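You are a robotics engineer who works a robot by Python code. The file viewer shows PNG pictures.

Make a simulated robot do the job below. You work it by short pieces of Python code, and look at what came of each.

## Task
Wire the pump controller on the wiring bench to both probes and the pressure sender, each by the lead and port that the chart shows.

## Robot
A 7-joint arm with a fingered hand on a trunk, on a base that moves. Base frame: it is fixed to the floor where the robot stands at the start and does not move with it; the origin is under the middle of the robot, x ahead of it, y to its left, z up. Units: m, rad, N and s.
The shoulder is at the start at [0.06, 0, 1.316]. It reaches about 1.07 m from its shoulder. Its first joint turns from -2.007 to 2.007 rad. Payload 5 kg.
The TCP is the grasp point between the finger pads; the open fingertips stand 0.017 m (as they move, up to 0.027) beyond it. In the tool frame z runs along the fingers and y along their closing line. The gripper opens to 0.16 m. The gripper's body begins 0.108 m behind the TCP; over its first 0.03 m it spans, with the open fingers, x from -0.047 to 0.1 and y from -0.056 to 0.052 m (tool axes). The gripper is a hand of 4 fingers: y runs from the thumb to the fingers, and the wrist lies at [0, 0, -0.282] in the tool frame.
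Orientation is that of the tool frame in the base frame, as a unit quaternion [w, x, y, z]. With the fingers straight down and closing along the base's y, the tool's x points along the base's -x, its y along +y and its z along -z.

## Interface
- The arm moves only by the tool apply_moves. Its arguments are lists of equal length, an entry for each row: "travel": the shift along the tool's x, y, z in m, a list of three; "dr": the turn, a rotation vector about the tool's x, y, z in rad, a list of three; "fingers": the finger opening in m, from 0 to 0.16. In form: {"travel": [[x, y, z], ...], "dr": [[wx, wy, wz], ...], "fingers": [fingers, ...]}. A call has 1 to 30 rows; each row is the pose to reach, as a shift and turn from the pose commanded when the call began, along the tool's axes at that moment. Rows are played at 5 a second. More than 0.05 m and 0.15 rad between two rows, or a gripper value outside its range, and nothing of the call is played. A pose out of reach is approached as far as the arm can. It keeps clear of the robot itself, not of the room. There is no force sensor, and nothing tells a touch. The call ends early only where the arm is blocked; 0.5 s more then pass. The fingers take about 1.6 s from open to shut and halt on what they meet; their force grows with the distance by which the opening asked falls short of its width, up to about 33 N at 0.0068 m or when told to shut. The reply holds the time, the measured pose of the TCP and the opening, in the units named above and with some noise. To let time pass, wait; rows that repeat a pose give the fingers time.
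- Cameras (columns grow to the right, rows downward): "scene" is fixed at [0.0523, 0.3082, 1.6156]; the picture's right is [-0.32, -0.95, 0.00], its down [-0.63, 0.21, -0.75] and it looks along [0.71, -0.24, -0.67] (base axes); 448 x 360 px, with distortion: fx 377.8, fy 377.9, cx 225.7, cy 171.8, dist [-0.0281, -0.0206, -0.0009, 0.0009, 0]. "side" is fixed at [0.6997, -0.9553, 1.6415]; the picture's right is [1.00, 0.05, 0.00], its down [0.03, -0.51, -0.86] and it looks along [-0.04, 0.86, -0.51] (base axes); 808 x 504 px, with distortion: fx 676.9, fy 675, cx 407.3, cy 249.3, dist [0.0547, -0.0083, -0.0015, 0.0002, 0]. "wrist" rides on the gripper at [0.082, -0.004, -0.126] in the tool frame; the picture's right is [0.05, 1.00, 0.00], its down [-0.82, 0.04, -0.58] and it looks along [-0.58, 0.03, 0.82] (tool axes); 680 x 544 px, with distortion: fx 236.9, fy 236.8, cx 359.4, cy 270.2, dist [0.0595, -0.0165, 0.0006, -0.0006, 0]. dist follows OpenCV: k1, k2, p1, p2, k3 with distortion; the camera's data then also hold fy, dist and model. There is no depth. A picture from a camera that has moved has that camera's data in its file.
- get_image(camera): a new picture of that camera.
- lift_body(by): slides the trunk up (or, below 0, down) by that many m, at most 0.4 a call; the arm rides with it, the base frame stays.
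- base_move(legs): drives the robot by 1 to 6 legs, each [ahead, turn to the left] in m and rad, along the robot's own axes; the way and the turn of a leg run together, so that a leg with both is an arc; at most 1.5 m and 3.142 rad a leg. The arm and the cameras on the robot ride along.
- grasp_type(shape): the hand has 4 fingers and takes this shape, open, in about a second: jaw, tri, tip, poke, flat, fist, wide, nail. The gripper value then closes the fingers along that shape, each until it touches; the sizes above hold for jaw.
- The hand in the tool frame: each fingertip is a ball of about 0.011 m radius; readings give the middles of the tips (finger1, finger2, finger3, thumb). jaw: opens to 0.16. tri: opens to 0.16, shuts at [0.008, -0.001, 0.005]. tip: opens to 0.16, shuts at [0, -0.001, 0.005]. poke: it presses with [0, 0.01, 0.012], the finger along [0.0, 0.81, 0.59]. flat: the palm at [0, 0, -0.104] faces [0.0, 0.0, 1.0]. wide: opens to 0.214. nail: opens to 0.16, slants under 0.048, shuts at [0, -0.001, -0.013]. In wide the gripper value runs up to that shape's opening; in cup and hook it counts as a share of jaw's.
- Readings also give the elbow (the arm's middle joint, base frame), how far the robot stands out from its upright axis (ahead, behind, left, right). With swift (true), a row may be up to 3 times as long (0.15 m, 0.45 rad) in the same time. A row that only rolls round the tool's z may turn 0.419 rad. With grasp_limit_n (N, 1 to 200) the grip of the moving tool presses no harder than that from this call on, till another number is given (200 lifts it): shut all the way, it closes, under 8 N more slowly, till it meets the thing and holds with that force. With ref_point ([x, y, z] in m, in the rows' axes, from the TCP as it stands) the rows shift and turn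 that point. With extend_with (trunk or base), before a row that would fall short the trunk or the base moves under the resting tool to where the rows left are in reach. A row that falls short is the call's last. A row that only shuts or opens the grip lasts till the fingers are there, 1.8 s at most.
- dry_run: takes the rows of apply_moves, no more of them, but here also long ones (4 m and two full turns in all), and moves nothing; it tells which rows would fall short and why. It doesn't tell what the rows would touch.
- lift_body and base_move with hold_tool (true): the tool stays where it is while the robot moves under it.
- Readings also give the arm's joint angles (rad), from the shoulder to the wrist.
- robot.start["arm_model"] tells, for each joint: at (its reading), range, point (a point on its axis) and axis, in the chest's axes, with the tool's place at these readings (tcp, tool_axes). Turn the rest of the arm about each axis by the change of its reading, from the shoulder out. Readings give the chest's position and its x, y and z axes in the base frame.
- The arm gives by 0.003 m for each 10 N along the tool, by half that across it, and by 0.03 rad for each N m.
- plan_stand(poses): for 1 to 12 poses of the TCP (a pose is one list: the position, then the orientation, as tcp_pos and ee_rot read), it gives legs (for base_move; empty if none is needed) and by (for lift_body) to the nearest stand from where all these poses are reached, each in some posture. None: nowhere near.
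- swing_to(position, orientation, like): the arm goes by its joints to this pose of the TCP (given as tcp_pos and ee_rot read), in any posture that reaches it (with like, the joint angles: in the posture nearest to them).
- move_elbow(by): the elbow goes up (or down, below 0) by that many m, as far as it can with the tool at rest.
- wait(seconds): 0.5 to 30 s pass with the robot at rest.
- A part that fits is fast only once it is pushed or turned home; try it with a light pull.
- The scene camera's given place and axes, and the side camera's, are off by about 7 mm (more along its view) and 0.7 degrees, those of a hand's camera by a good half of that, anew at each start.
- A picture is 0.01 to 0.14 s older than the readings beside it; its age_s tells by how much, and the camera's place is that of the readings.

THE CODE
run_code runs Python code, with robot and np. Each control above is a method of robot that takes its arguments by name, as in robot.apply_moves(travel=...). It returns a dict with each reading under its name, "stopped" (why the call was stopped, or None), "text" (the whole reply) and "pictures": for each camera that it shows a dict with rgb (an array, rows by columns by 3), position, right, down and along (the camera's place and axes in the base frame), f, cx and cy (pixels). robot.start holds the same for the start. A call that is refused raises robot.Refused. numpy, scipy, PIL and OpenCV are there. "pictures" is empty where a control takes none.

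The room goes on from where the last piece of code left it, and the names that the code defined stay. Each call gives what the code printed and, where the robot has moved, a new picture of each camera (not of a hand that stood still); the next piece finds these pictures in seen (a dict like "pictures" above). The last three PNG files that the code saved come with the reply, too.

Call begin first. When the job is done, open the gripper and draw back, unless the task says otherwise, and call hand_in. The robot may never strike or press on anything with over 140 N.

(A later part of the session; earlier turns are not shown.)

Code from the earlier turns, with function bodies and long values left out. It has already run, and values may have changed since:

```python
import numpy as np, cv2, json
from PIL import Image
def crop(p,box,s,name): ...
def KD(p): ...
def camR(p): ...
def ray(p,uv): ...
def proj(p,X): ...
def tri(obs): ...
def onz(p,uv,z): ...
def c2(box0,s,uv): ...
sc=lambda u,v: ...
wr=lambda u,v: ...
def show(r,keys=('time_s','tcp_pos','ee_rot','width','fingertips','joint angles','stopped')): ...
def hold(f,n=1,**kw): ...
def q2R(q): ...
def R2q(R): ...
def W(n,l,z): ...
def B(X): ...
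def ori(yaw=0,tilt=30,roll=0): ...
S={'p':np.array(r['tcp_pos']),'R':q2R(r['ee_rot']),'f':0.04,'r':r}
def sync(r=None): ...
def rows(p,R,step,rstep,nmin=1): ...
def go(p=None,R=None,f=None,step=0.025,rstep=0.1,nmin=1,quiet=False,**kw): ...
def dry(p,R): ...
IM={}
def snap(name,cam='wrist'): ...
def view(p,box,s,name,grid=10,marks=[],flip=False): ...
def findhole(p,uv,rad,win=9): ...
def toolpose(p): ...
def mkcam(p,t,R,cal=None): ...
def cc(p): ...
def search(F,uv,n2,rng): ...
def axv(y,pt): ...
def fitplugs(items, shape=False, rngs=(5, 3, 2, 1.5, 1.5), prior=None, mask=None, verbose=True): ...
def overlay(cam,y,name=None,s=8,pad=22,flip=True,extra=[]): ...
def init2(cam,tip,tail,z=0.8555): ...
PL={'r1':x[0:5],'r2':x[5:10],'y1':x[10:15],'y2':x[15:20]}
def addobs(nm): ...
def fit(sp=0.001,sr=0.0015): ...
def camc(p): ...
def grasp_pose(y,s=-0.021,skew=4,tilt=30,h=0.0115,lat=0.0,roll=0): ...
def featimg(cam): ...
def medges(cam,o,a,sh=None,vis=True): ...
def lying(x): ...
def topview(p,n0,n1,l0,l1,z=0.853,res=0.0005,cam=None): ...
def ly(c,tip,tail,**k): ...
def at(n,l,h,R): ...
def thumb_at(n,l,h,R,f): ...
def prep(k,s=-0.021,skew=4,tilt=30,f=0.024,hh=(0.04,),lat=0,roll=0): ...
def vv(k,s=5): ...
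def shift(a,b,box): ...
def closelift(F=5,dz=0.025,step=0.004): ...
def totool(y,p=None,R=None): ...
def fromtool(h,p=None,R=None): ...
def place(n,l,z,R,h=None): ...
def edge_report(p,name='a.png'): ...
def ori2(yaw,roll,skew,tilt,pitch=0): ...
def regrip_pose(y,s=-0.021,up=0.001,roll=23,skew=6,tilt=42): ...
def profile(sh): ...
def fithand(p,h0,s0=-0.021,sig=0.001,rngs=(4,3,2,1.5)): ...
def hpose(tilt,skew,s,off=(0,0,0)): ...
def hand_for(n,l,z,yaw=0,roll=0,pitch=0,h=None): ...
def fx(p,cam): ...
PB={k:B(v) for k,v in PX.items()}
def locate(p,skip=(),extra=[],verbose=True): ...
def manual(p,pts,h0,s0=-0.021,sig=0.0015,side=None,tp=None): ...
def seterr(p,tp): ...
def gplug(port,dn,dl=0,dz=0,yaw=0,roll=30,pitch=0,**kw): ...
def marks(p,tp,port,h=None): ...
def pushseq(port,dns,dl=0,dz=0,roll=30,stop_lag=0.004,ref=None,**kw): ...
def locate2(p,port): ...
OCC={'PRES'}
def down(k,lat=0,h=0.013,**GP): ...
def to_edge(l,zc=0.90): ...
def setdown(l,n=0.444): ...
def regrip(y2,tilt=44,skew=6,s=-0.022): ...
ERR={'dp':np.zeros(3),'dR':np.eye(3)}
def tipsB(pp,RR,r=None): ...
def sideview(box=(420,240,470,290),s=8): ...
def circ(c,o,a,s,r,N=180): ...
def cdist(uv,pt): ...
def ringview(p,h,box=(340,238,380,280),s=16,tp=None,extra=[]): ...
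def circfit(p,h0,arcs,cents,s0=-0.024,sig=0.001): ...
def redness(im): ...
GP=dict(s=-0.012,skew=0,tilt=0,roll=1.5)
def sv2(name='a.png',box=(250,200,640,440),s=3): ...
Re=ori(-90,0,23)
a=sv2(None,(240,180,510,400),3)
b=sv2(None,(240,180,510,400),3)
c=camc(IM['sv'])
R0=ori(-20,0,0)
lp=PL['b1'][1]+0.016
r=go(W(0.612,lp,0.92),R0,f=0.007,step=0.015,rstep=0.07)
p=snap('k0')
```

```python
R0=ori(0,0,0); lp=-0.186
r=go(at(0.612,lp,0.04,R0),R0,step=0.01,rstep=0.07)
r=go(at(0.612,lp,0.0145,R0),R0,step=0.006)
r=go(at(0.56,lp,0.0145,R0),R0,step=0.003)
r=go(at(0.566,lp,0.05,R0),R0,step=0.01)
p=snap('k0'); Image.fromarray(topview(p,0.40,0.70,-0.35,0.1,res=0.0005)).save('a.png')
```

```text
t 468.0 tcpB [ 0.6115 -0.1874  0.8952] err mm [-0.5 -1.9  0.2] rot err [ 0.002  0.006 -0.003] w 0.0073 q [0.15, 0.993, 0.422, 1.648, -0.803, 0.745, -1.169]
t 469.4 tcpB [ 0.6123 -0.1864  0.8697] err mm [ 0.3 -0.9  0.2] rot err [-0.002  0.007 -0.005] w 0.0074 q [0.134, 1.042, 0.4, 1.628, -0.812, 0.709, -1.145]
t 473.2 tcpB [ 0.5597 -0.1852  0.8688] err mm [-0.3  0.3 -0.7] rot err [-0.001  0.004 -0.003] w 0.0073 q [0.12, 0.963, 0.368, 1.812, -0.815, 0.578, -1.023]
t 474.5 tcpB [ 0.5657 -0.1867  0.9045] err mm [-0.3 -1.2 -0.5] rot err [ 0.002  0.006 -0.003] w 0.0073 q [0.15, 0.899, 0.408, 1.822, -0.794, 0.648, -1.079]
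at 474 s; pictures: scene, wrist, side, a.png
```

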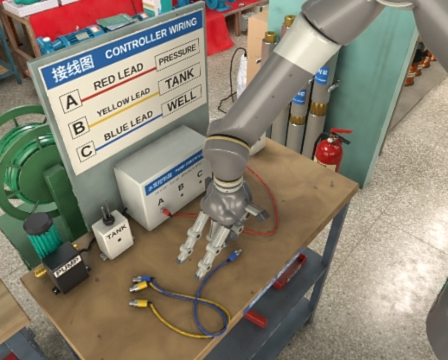

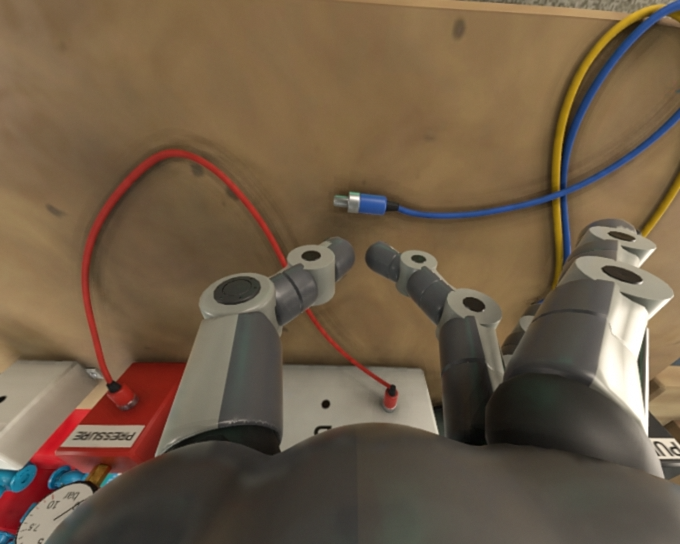

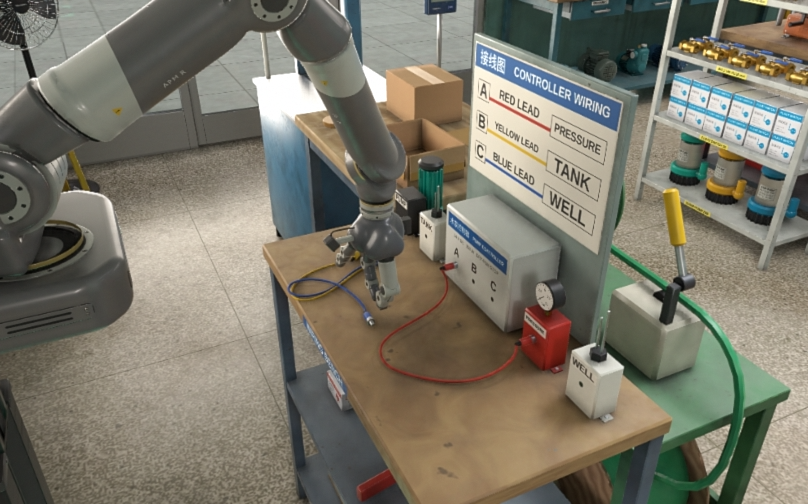

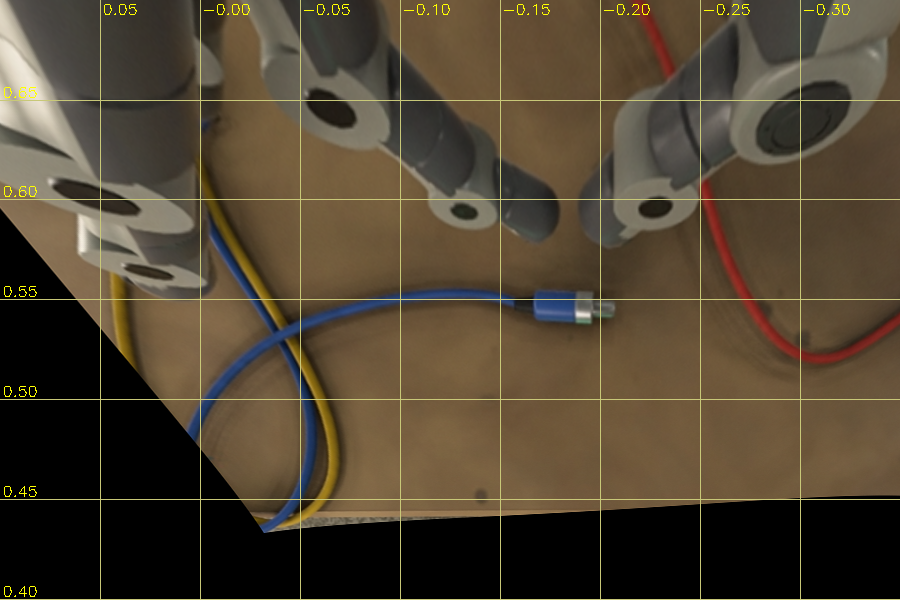

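```python
c=camc(IM['k0']); PL['b1']=ly(c,(333,202),(399,208)); print(PL['b1'],np.degrees(PL['b1'][3]))
r=go(S['p']+[0,0,0.03],step=0.015,quiet=True)
pg,Rg=grasp_pose(PL['b1'],h=0.075,lat=0,**GP); r=go(pg,Rg,f=0.021,step=0.015,rstep=0.1)
prep('b1',f=0.021,hh=(0.045,0.026),**GP); print(totool(PL['b1']))
y=down('b1',lat=0,**GP); Image.fromarray(vv('k0')).save('a.png'); print(S['r']['fingertips'])
```

```text
len 0.05011476932645506
median res px 0.158 n 144
[ 0.5446 -0.196   0.857  -1.6255 -0.0014] -93.13460797064884
t 479.1 tcpB [ 0.5445 -0.1854  0.9289] err mm [-1.2 -1.4 -1.1] rot err [ 0.001 -0.006 -0.005] w 0.0216 q [-0.115, 0.756, 0.089, 1.936, -0.29, 0.496, 0.248]
median res px 0.088 n 137
b1 [ 0.5436 -0.1963  0.857  -1.6344 -0.0014] -93.64343702240048
median res px 0.115 n 133
b1 [ 0.5439 -0.197   0.857  -1.6286  0.0004] -93.3140200732618
(array([-0.0126, -0.0006,  0.024 ]), array([-1.    ,  0.0058, -0.0002]))
t 481.4 tcpB [ 0.5455 -0.1853  0.8698] err mm [ 0.5 -0.3  1.8] rot err [-0.001  0.002 -0.006] w 0.022 q [-0.133, 0.894, 0.066, 1.888, -0.271, 0.394, 0.288]
median res px 0.133 n 133
[ 0.5439 -0.1961  0.8561 -1.6224 -0.0006] (array([-0.0111, -0.0007,  0.0119]), array([-1.    ,  0.0063,  0.0007]))
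[[0.0294, 0.1247, -0.0148], [-0.0001, 0.0206, 0.0057], [-0.03, 0.123, -0.0137], [-0.0006, -0.0228, 0.003]]
at 481 s; pictures: scene, wrist, side, a.png
```

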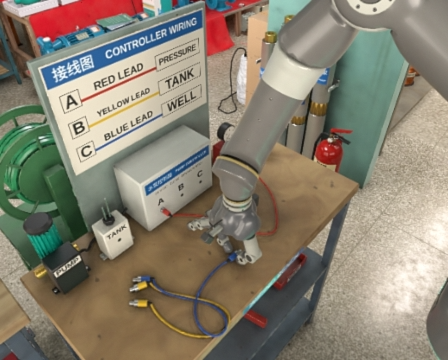

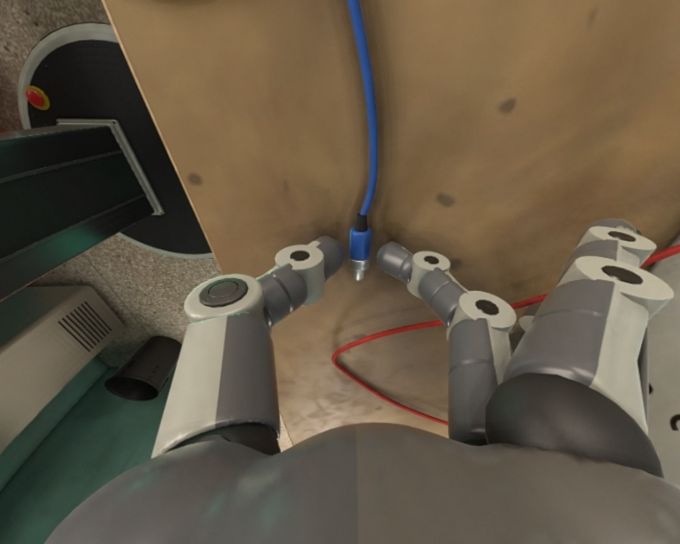

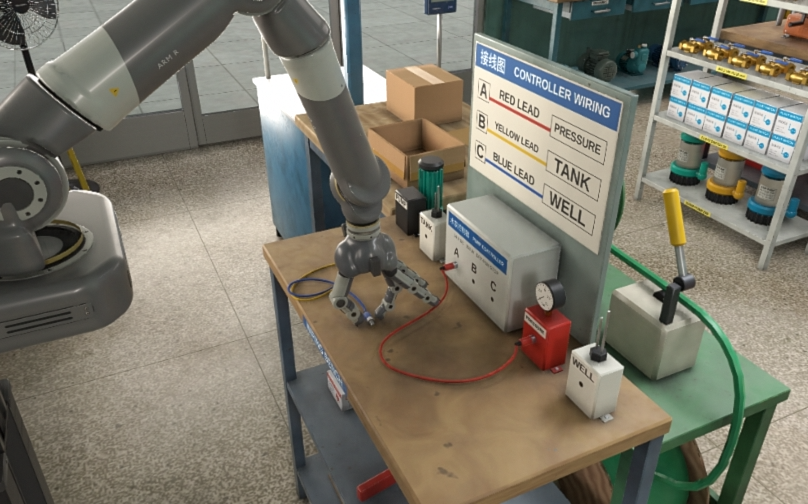

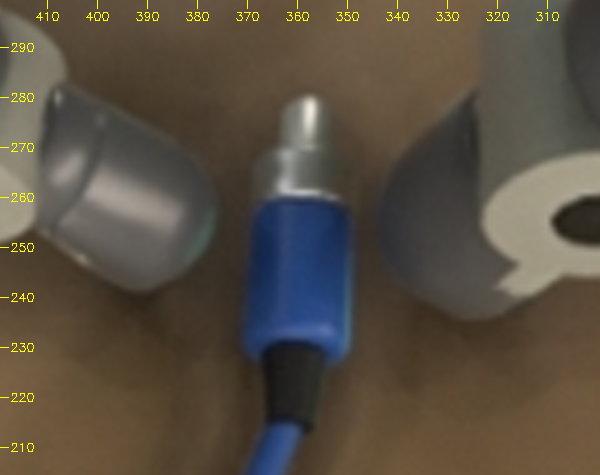

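```python
HP=totool(y); r=closelift(5,0.012)
HP=(np.array([HP[0][0],-0.0003,0.0111]),np.array([-1.,0.003,0.002]))
def held(minw=0.003):
    if S['r']['width']<minw: raise RuntimeError('lost plug')
held()
R1=ori(-90,0,10); r=go(place(0.50,-0.20,0.870,R1),R1,step=0.004,rstep=0.03); held()
p=snap('k0'); a=sv2(None,(240,200,480,400),3)
Image.fromarray(np.hstack([cv2.resize(vv('k0'),(758,600)),a])).save('a.png')
```

```text
None 0.0082 [[0.0303, 0.1123, -0.0051], [0.0007, 0.0149, 0.0064], [-0.0294, 0.1097, -0.0013], [0.0, -0.0155, 0.0039]] [ 0.0017 -0.001   0.0009]
t 486.2 tcpB [ 0.4988 -0.1889  0.881 ] err mm [ 0.4 -0.   0. ] rot err [-0.    -0.002 -0.001] w 0.0081 q [-0.265, 0.791, -0.052, 2.168, -0.209, 0.016, 0.422]
at 486 s; pictures: scene, wrist, side, a.png
```

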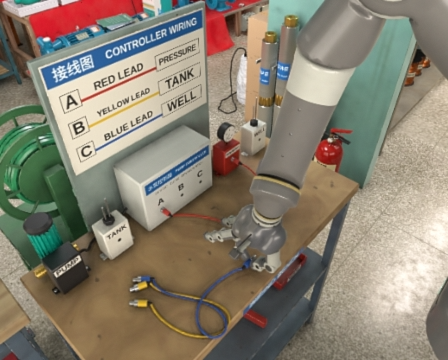

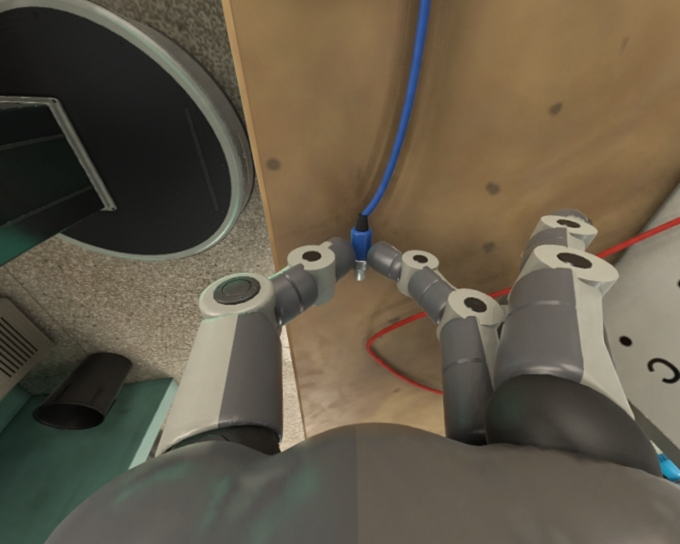

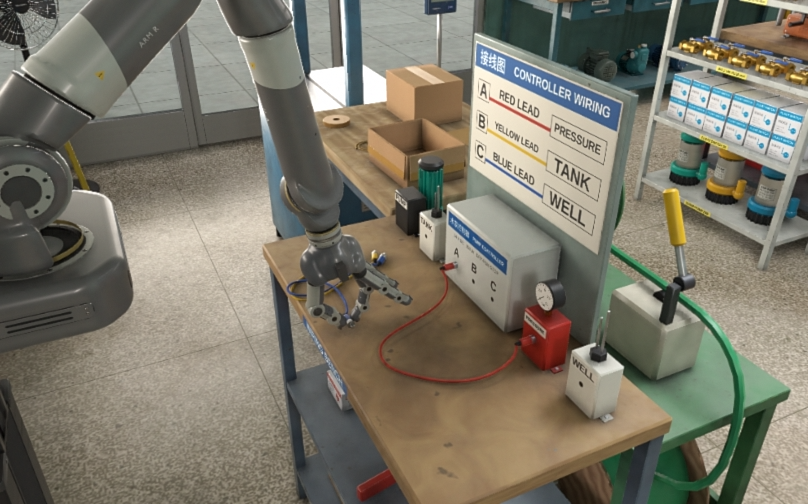

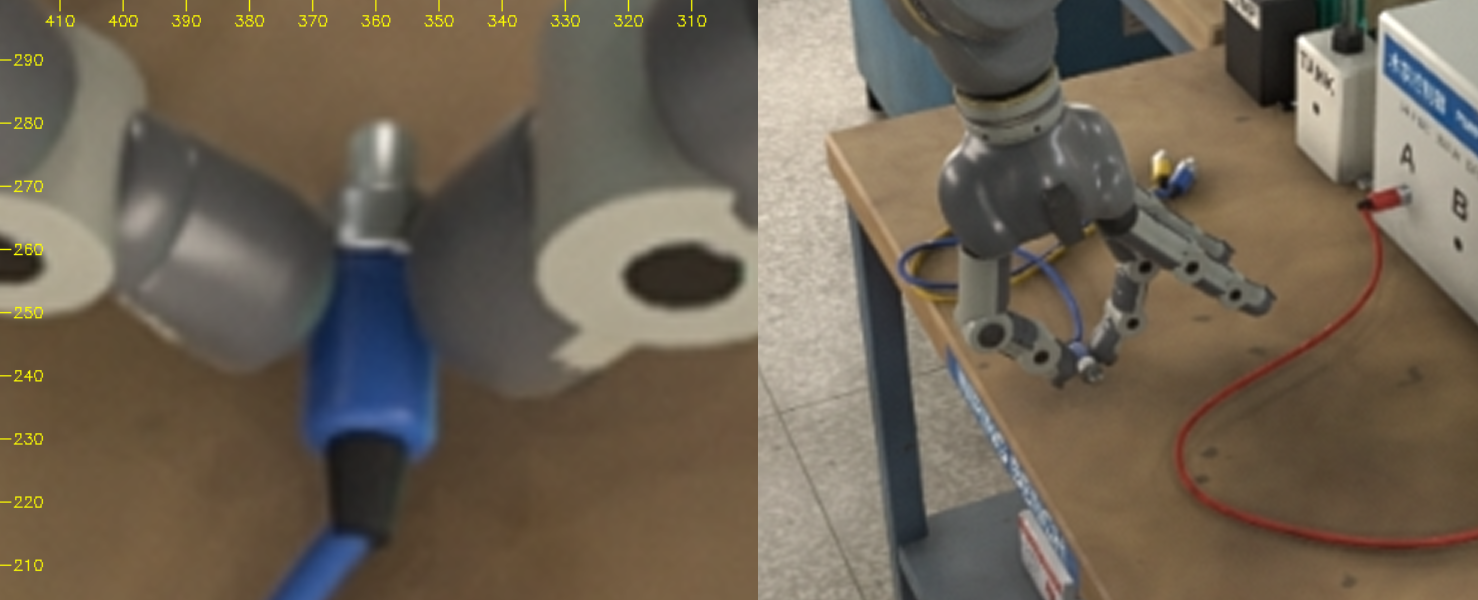

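```python
LE=-0.19
Re=ori(-90,0,23)
r=go(place(0.447,LE,0.872,Re),Re,step=0.004,rstep=0.03); held()
r=go(place(0.444,LE,0.864,Re),Re,step=0.004); held(); p=snap('k0'); edge_report(p,None)
y=fitplugs([([camc(p)],fromtool(HP))],prior=lambda x:np.repeat((x[2]-0.864)/0.001,3),rngs=(3,2,1.5)); print(y,fromtool(HP))
a=sv2(None,(240,200,480,400),3)
Image.fromarray(np.hstack([cv2.resize(vv('k0'),(758,600)),a])).save('a.png')
```

```text
t 489.8 tcpB [ 0.444  -0.181   0.8824] err mm [ 1.1 -2.1  0.1] rot err [-0.003  0.002 -0.002] w 0.0081 q [-0.585, 0.815, -0.243, 2.449, 0.12, -0.548, 0.597]
t 490.6 tcpB [ 0.4407 -0.1784  0.8739] err mm [ 0.7  0.5 -0.4] rot err [-0.003  0.002 -0.002] w 0.0081 q [-0.586, 0.841, -0.237, 2.445, 0.138, -0.572, 0.604]
edges [(np.float64(0.4504), np.float64(7.5)), (np.float64(0.4434), np.float64(4.8)), (np.float64(0.4362), np.float64(5.1)), (np.float64(0.434), np.float64(1.5)), (np.float64(0.4326), np.float64(-1.2)), (np.float64(0.43), np.float64(-8.5))]
median res px 0.163 n 127
[ 0.4447 -0.1904  0.8631 -1.5699  0.0238] [ 0.444  -0.19    0.864  -1.5673 -0.0007]
at 491 s; pictures: scene, wrist, side, a.png
```

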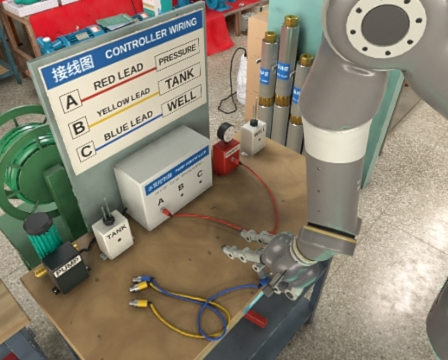

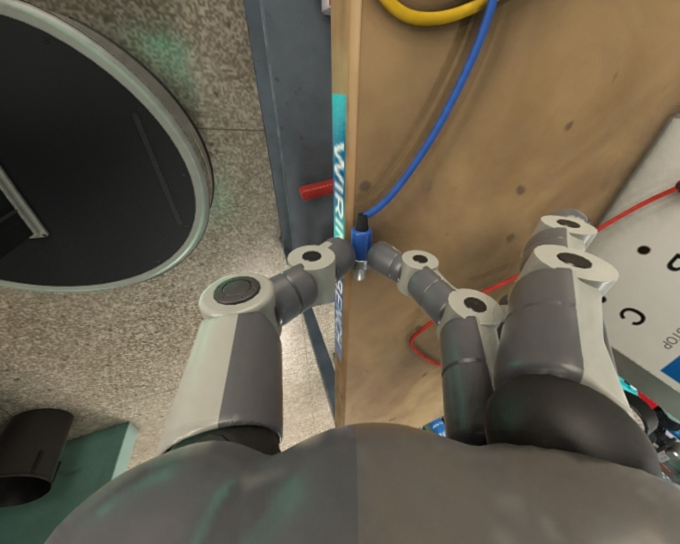

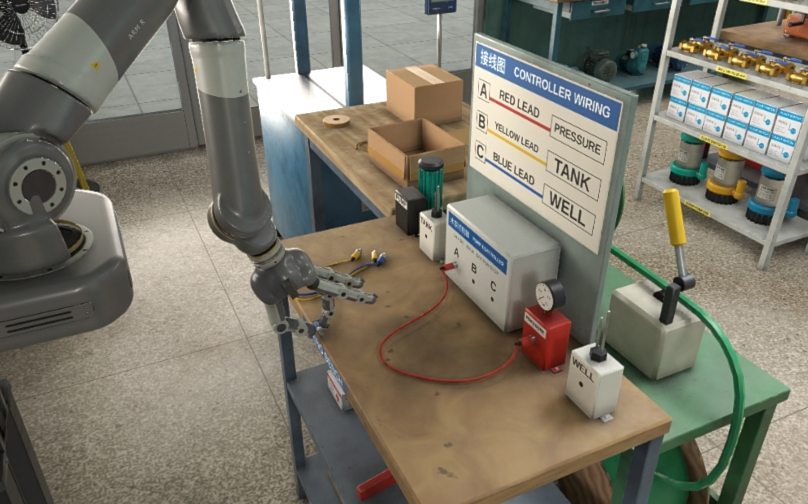

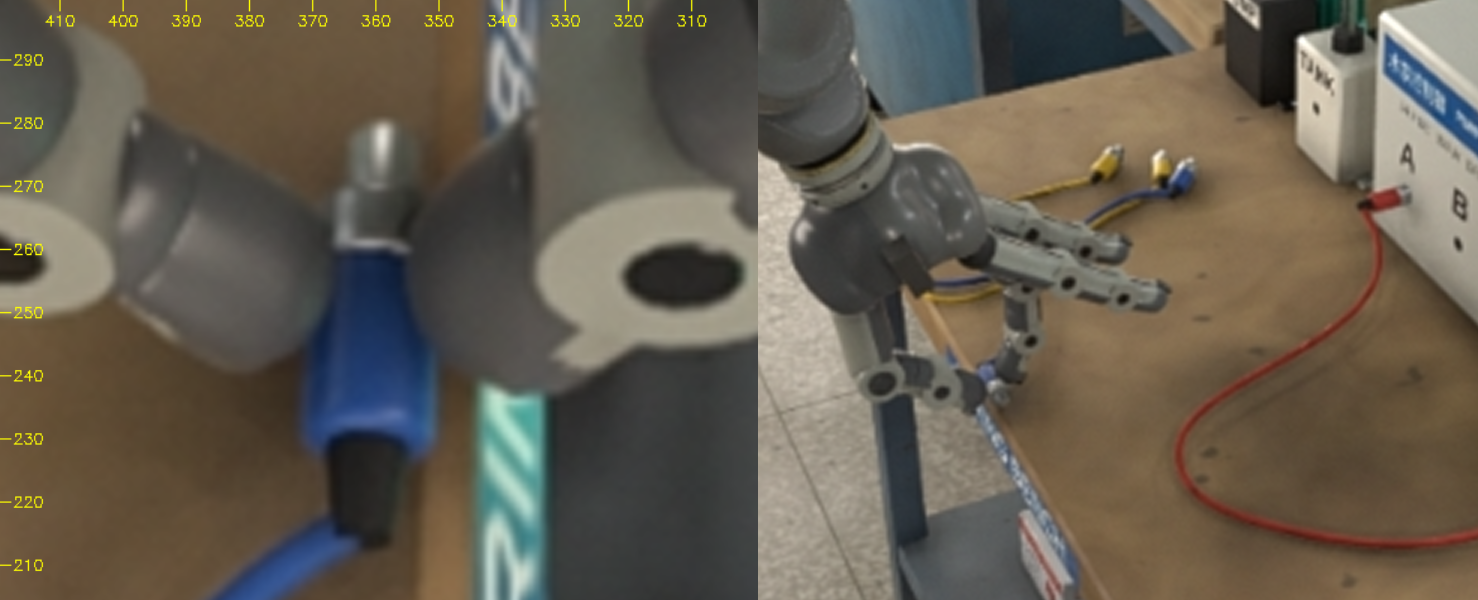

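```python
yy=np.array([0.4445,LE,0.857,-np.pi/2,0])
dry(*regrip_pose(yy,s=-0.023,tilt=46,skew=7))
y2=setdown(LE,n=0.4437)
Image.fromarray(np.hstack([vv('k1'),vv('k2')])).save('a.png'); print(totool(y2))
```

```text
every row is in reach
fingertips at the last pose, as now bent (base frame): [[0.542, 0.154, 0.884], [0.482, 0.077, 0.863], [0.551, 0.113, 0.927], [0.458, 0.061, 0.852]]
t 491.4 tcpB [ 0.4406 -0.1798  0.8689] err mm [ 0.9 -1.   2.4] rot err [-0.003  0.002 -0.002] w 0.0083 q [-0.581, 0.862, -0.232, 2.435, 0.143, -0.586, 0.607]
t 493.3 tcpB [ 0.4411 -0.1789  0.8667] err mm [ 1.4 -0.   0.2] rot err [-0.003  0.002 -0.002] w 0.0155 q [-0.581, 0.866, -0.232, 2.435, 0.143, -0.588, 0.609]
median res px 0.206 n 122
[ 0.4437 -0.1904  0.857  -1.4684  0.0011]
t 494.2 tcpB [ 0.4417 -0.1794  0.8625] err mm [ 0.1 -0.6 -0.7] rot err [-0.003  0.002 -0.002] w 0.0157 q [-0.579, 0.878, -0.229, 2.424, 0.145, -0.592, 0.611]
median res px 0.226 n 124
[ 0.4443 -0.1909  0.8569 -1.4697  0.0018]
(array([-0.0121,  0.0001,  0.0068]), array([-0.9949,  0.0936,  0.0378]))
at 494 s; pictures: scene, wrist, side, a.png
```

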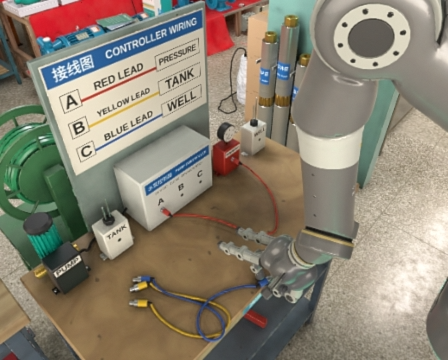

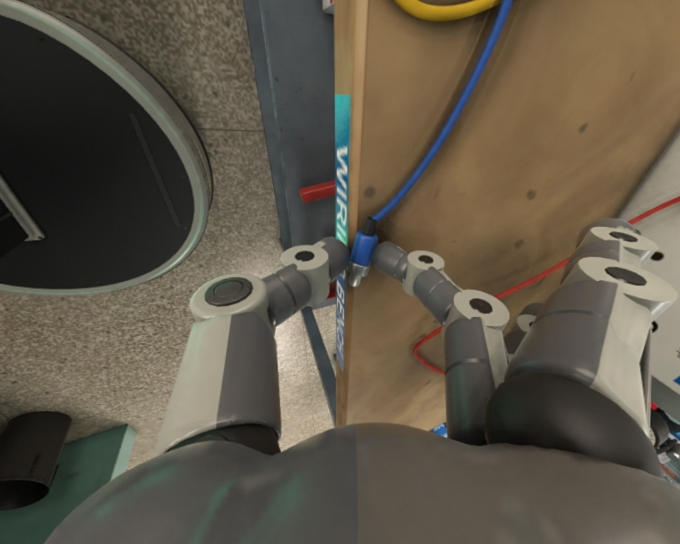

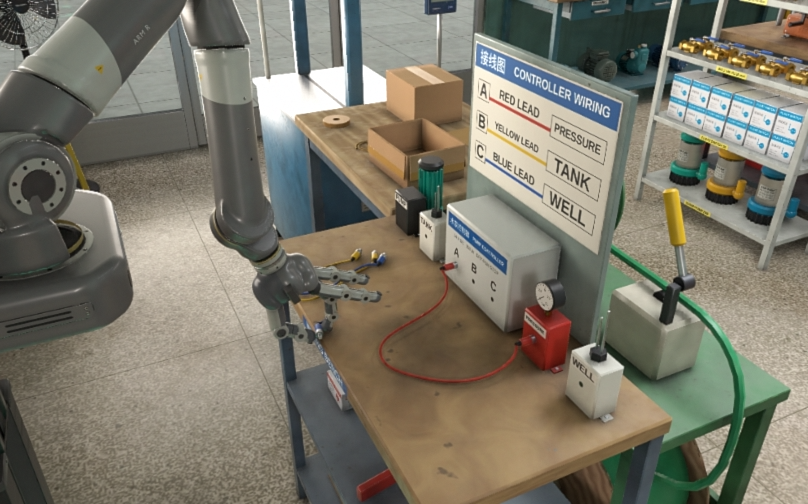

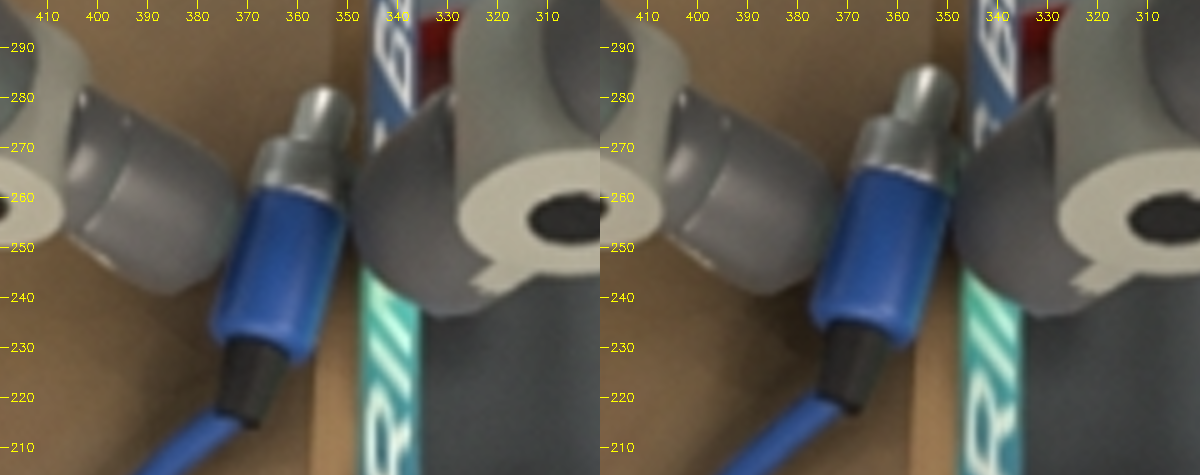

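```python
p=snap('k2'); c=camc(p); y2=ly(c,(353.5,286),(369,218),rngs=(3,2,1.5)); print(y2,np.degrees(y2[3]),totool(y2)); print(tipsB(S['p'],S['R']))
overlay(c,y2,'a.png');
```

```text
len 0.05155195424295846
median res px 0.137 n 136
[ 0.4424 -0.1906  0.8571 -1.7736  0.0013] -101.62165707831767 (array([-0.0117, -0.0017,  0.0059]), array([-0.9795, -0.1849, -0.0799]))
[[ 0.551  -0.1485  0.9258]
 [ 0.4606 -0.1793  0.8635]
 [ 0.5497 -0.2086  0.9229]
 [ 0.4245 -0.1789  0.8516]]
at 494 s; pictures: a.png
```

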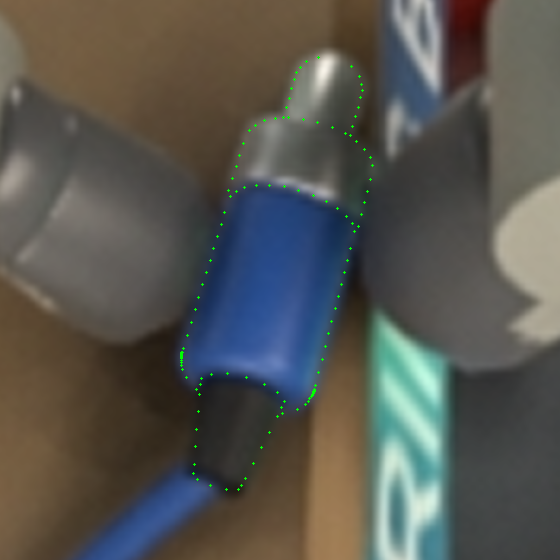

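```python
def refit(name,y0,lprior=None):
    p=snap(name); c=camc(p)
    pr=lying if lprior is None else (lambda x:np.r_[lying(x),np.repeat((x[1]-lprior)/0.001,3)])
    y=fitplugs([([c],y0)],prior=pr,rngs=(3,2,1.5)); print(y,np.degrees(y[3]).round(1),totool(y)); return y,cv2.resize(overlay(c,y),(475,475))
yy=np.array([0.4445,y2[1],0.857,-np.pi/2,0])
r=go(f=0.0185,nmin=2,quiet=True)
r=go(*regrip_pose(yy,s=-0.016,up=0.002,tilt=20,skew=0),rstep=0.04)
y3,a=refit('k0',y2)
Image.fromarray(np.hstack([vv('k0'),a])).save('a.png')
```

```text
t 497.1 tcpB [ 0.4419 -0.1729  0.8625] err mm [-0.5 -0.  -0.9] rot err [-0.001  0.003 -0.001] w 0.0176 q [-1.185, 1.051, -0.565, 2.269, 0.517, -0.099, 0.469]
median res px 0.191 n 124
[ 0.4425 -0.1909  0.857  -1.7774  0.0067] -101.8 (array([-0.0149, -0.0023,  0.0118]), array([-0.9492, -0.1862,  0.2536]))
at 497 s; pictures: scene, wrist, side, a.png
```

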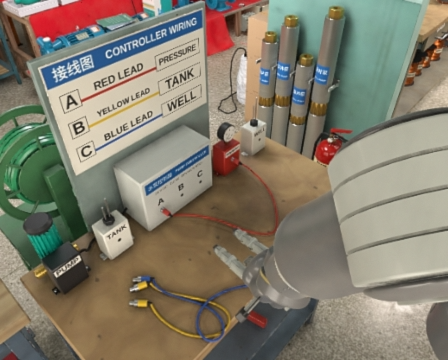

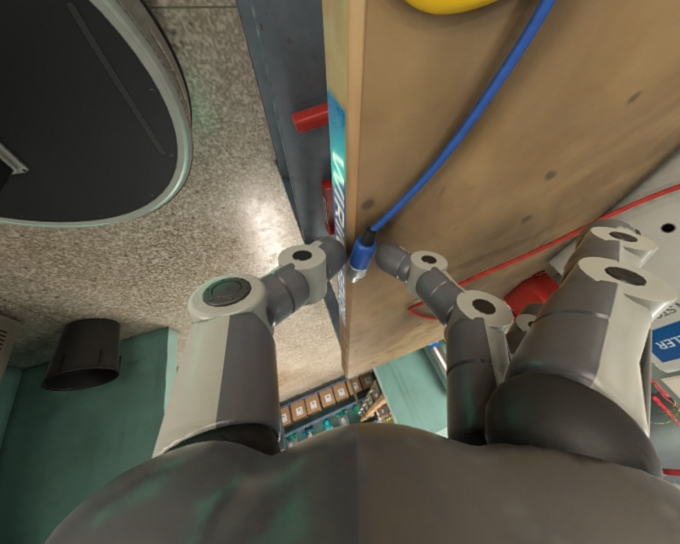

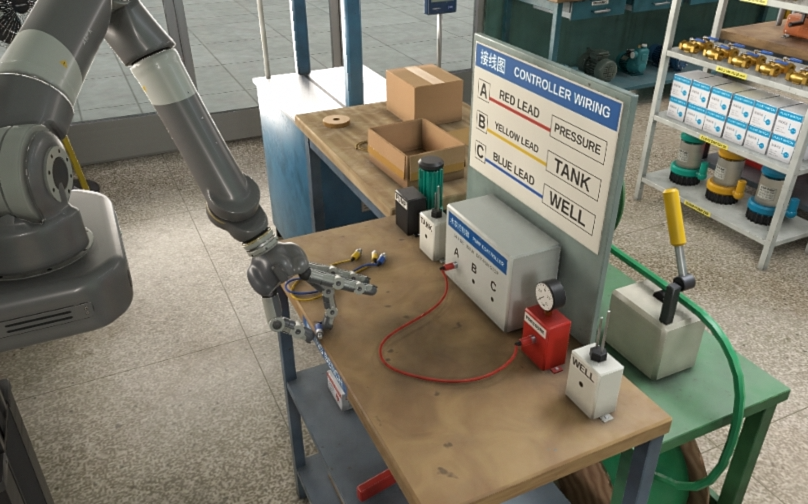

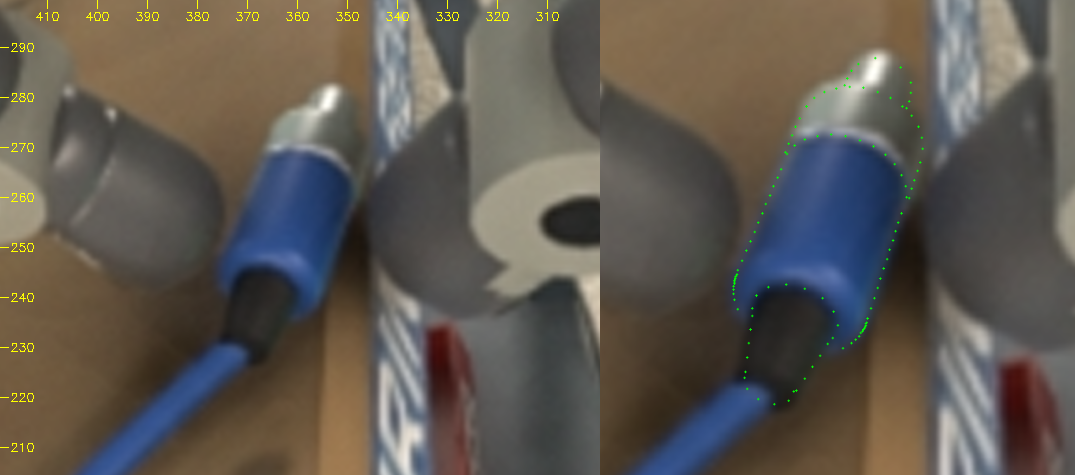

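```python
yy=np.array([0.4448,-0.1908,0.857,-np.pi/2,0])
dry(*regrip_pose(yy,s=-0.0215,up=0.001,tilt=46,skew=0))
r=go(*regrip_pose(yy,s=-0.0215,up=0.001,tilt=46,skew=0),rstep=0.04)
y4,a=refit('k1',y3,-0.1908)
Image.fromarray(np.hstack([vv('k1'),a])).save('a.png')
```

```text
every row is in reach
fingertips at the last pose, as now bent (base frame): [[0.558, 0.155, 0.899], [0.489, 0.075, 0.864], [0.562, 0.108, 0.937], [0.454, 0.058, 0.85]]
t 499.8 tcpB [ 0.4431 -0.1665  0.8612] err mm [-0.4 -0.8 -0.1] rot err [-0.002  0.    -0.001] w 0.0176 q [-1.588, 1.51, -0.876, 1.915, 0.312, 0.735, 0.581]
median res px 0.152 n 114
[ 0.4437 -0.1909  0.8568 -1.7198 -0.0018] -98.5 (array([-0.0145, -0.0015,  0.021 ]), array([-0.7275, -0.1374,  0.6722]))
at 500 s; pictures: scene, wrist, side, a.png
```

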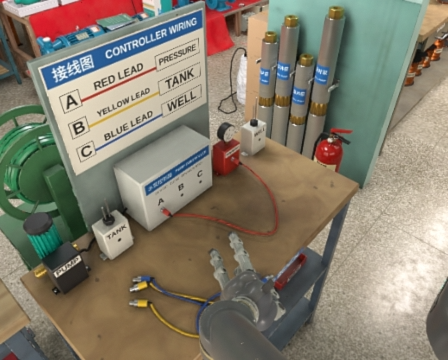

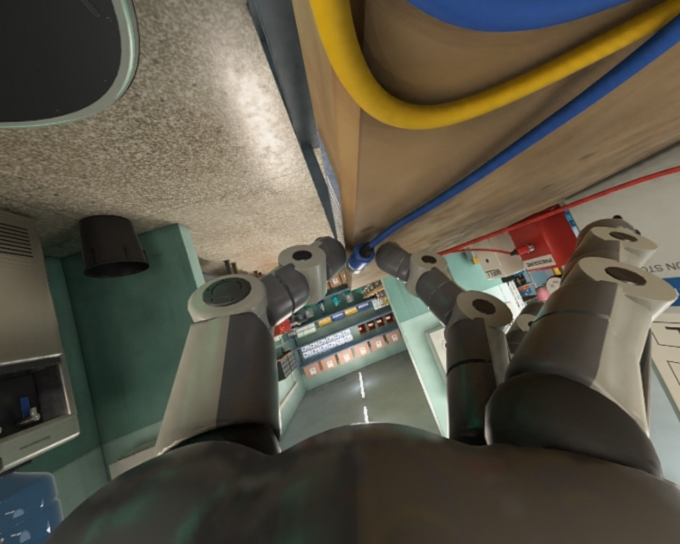

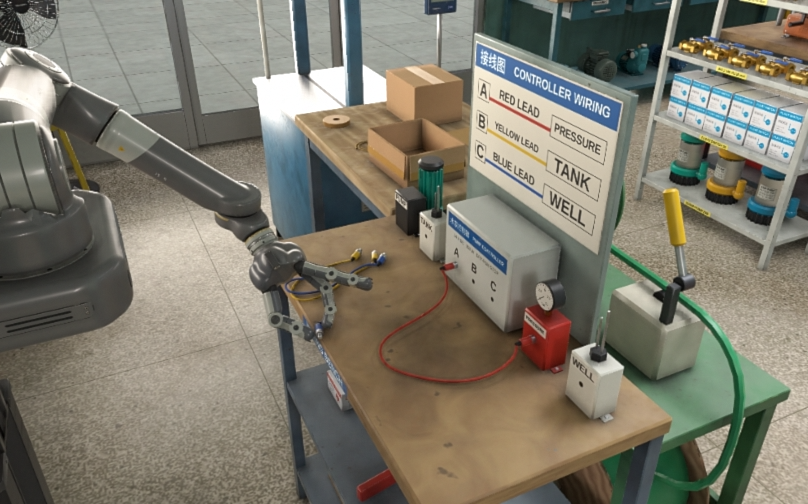

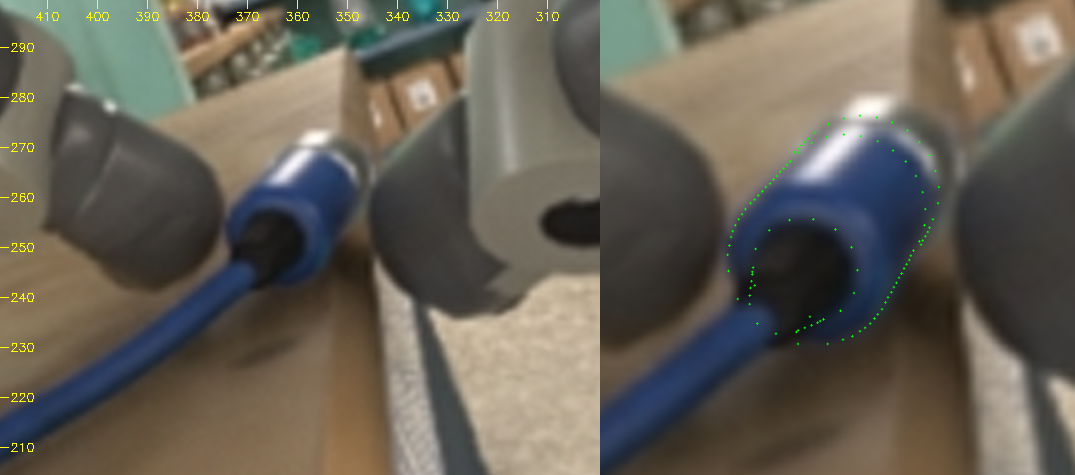

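```python
r=go(f=0.0,grasp_limit_n=20); p=snap('k0')
r=go(S['p']+W(0,0,0.025),step=0.005); p=snap('k1'); print(r['fingertips'])
HP=hpose(42,8,-0.0225)
Image.fromarray(np.hstack([view(IM[k],(335,235,385,285),12,None,flip=True,grid=5) for k in('k0','k1')])).save('a.png')
```

```text
t 501.1 tcpB [ 0.4427 -0.1662  0.8614] err mm [-0.8 -0.5  0.1] rot err [ 0.001 -0.002  0.001] w 0.0093 q [-1.59, 1.51, -0.876, 1.915, 0.312, 0.735, 0.581]
t 502.5 tcpB [ 0.444  -0.1662  0.8861] err mm [ 0.5 -0.5 -0.2] rot err [ 0.001 -0.001  0.003] w 0.0089 q [-1.602, 1.459, -0.902, 1.955, 0.288, 0.742, 0.559]
[[0.0297, 0.098, 0.0038], [0.0, 0.0149, 0.0055], [-0.0302, 0.108, -0.0017], [0.0, -0.0167, 0.0051]]
at 503 s; pictures: scene, wrist, side, a.png
```

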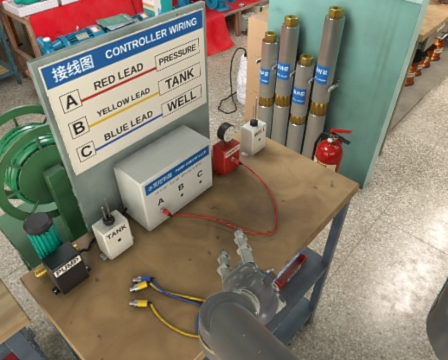

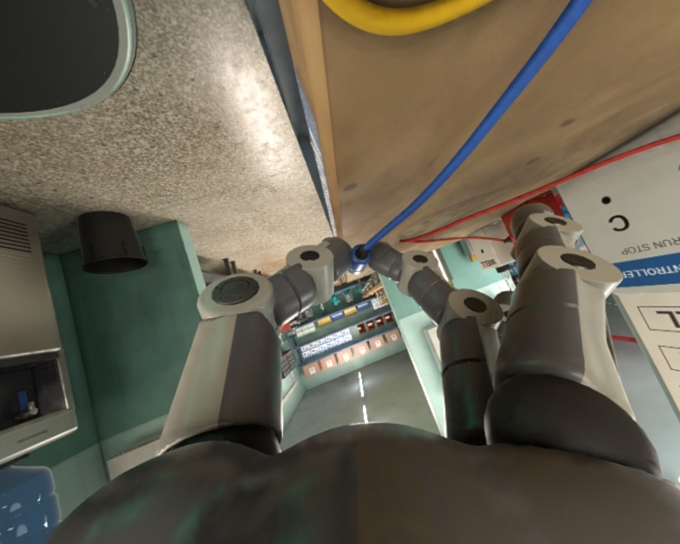

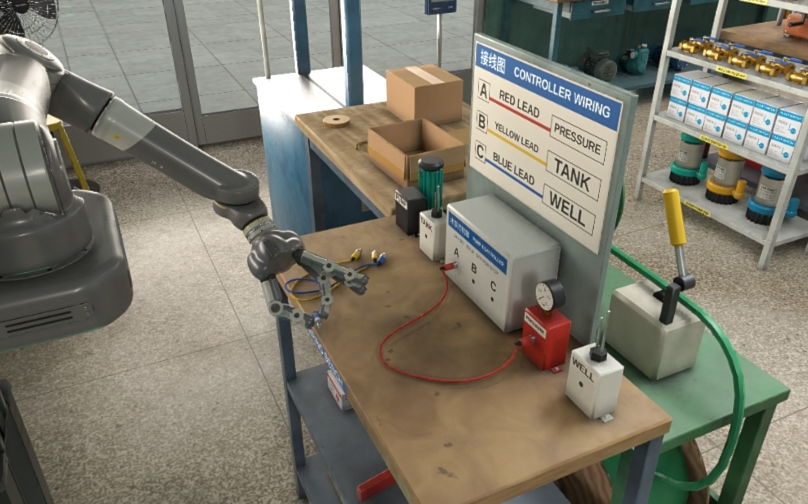

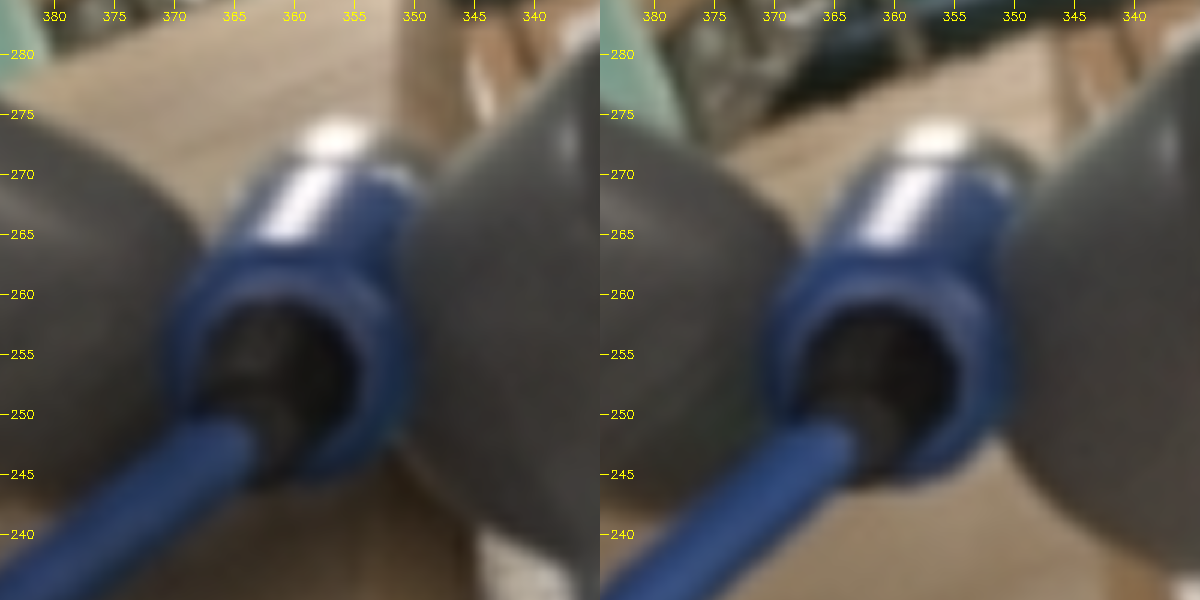

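```python
HP=hpose(41.5,5.5,-0.0225)
print(fromtool(HP))
for w_ in [(0.48,-0.21,0.94,-85,20),(0.55,-0.25,0.98,-50,15)]:
    r=go(*hand_for(*w_),step=0.01,rstep=0.05); held(0.006)
a=sv2(None,(240,160,540,400),2.5)
r=go(*hand_for(0.64,-0.28,0.97,-15,20),step=0.01,rstep=0.05); held(0.006); print(r['fingertips'])
b=sv2(None,(240,160,540,400),2.5)
Image.fromarray(np.hstack([a,b])).save('a.png')
```

```text
[ 0.4417 -0.1916  0.8837 -1.6899  0.0344]
t 504.4 tcpB [ 0.477  -0.1862  0.9436] err mm [ 0.4 -1.9  0. ] rot err [-0.001 -0.001  0.001] w 0.0089 q [-1.555, 1.271, -0.941, 2.121, 0.262, 0.471, 0.394]
t 507.6 tcpB [ 0.5325 -0.2302  0.9839] err mm [-0.3  0.5  0.2] rot err [ 0.005  0.001 -0.005] w 0.0092 q [-1.321, 1.03, -0.916, 2.388, 0.098, -0.325, 0.192]
t 510.7 tcpB [ 0.6139 -0.2748  0.9735] err mm [-0.9 -0.4 -0.1] rot err [ 0.    -0.    -0.001] w 0.0091 q [-0.745, 1.068, -0.873, 2.299, -0.199, -1.227, 0.143]
[[0.0309, 0.0949, 0.0043], [0.0003, 0.0146, 0.0062], [-0.0296, 0.0956, 0.0054], [0.0006, -0.0168, 0.0041]]
at 511 s; pictures: scene, wrist, side, a.png
```

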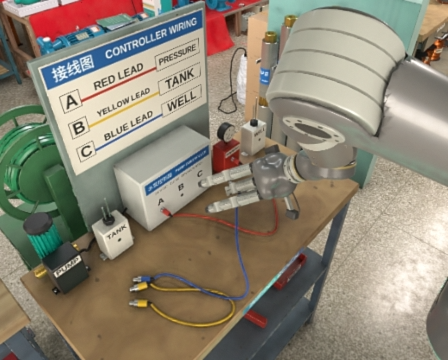

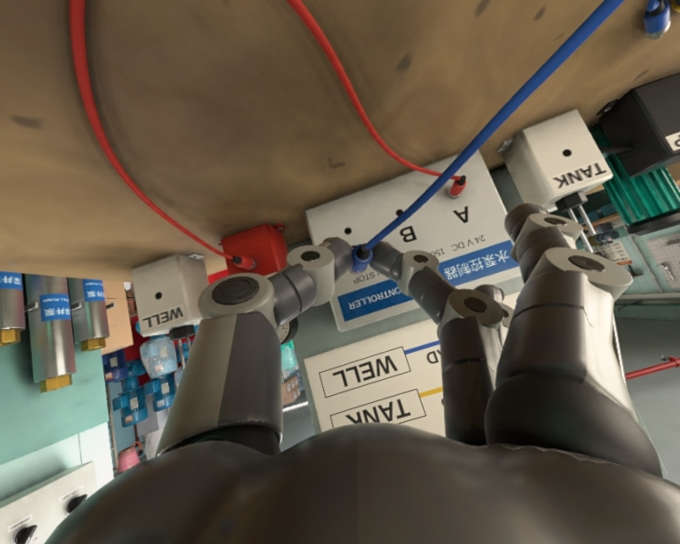

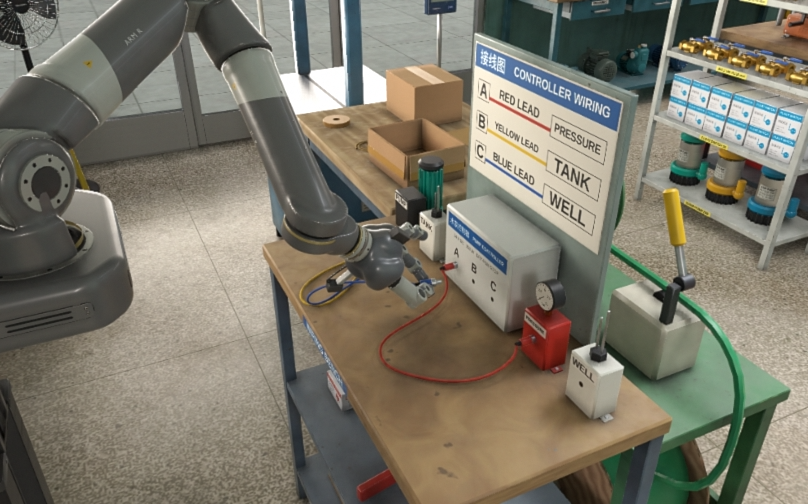

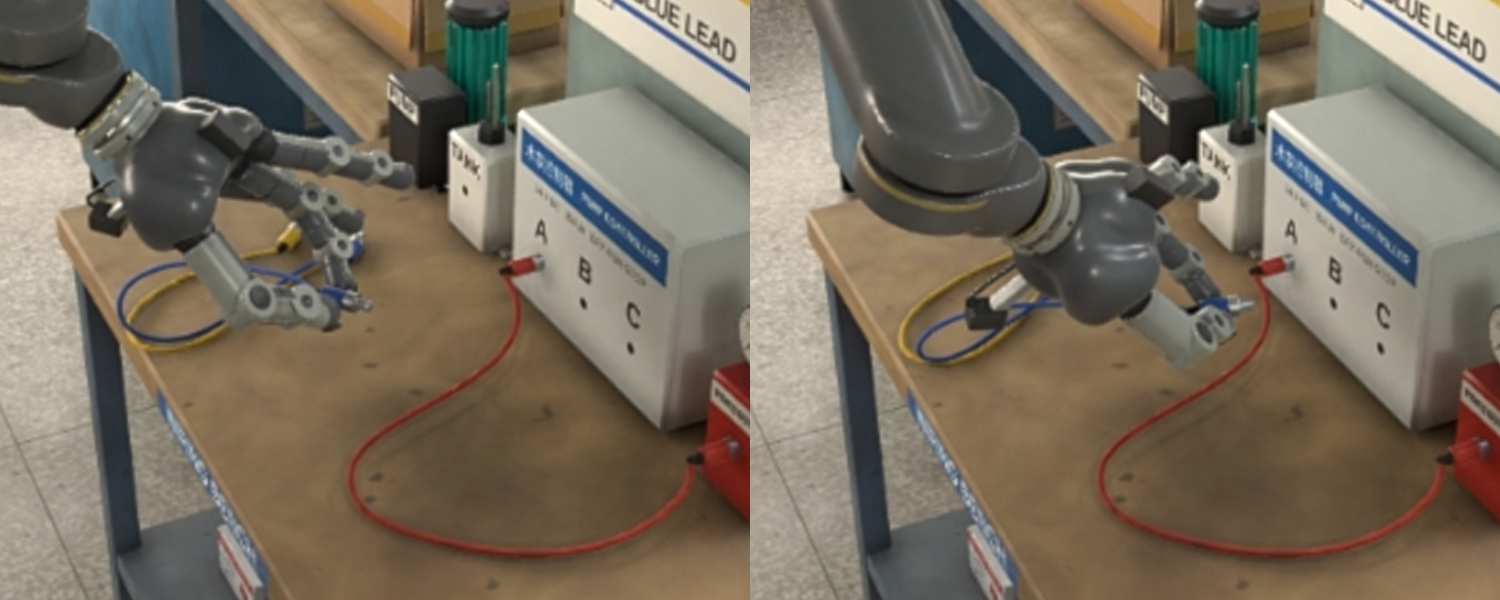

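```python
r=robot.move_elbow(by=0.15); print(r['joint angles'],r['stopped'],B(np.array(r['tcp_pos'])-S['p']))
ERR['dp']=np.zeros(3);ERR['dR']=np.eye(3)
r=go(*hand_for(0.70,PB['C'][1],0.92,0,22),step=0.01,rstep=0.05)
r=gplug('C',-0.025,0,-0.012,roll=22,step=0.008); print(tipsB(S['p'],S['R']))
p=snap('i2'); tp=locate(p,skip=OCC); seterr(p,tp)
r=gplug('C',-0.02,0,-0.005,roll=22,step=0.004)
def avg(name,n=4):
    ps=[snap(name) for i in range(n)]; p=dict(ps[0]); p['rgb']=np.mean([q['rgb'].astype(float) for q in ps],0).round().astype(np.uint8); IM[name]=p; return p
p=avg('j1')
Image.fromarray(np.hstack([view(IM[k],(340,238,380,282),16,None,flip=True,grid=5) for k in('i2','j1')])).save('a.png')
```

```text
[-0.042, 0.745, -0.14, 2.3, -0.141, -0.878, -0.684] None [-0.0007 -0.0005 -0.0004]
t 516.9 tcpB [ 0.6764 -0.2876  0.9241] err mm [ 2.2 -1.9  0.6] rot err [-0.004 -0.002 -0.002] w 0.0093 q [0.134, 0.948, -0.101, 1.988, -0.644, -0.864, -0.534]
t 518.8 tcpB [ 0.7092 -0.2861  0.8924] err mm [ 0.4 -0.4  1.2] rot err [-0.001 -0.001 -0.003] w 0.0093 q [0.131, 1.052, -0.089, 1.845, -0.665, -0.826, -0.508]
[[ 0.6795 -0.1911  0.9039]
 [ 0.7113 -0.2701  0.8923]
 [ 0.7253 -0.201   0.9422]
 [ 0.7127 -0.2997  0.8818]]
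locate [('TANK', array([608. , 202.1])), ('C', array([357.9, 284.9]))] d mm [ 0.942  -0.9569 -0.1011] rot [-0.0037  0.0002 -0.0025] res [-0.1 -0.1 -0.   0.1]
t 519.9 tcpB [ 0.7125 -0.2846  0.8987] err mm [-0.4  0.2  0.4] rot err [0.001 0.004 0.002] w 0.0093 q [0.136, 1.038, -0.086, 1.836, -0.709, -0.808, -0.476]
at 520 s; pictures: scene, wrist, side, a.png
```

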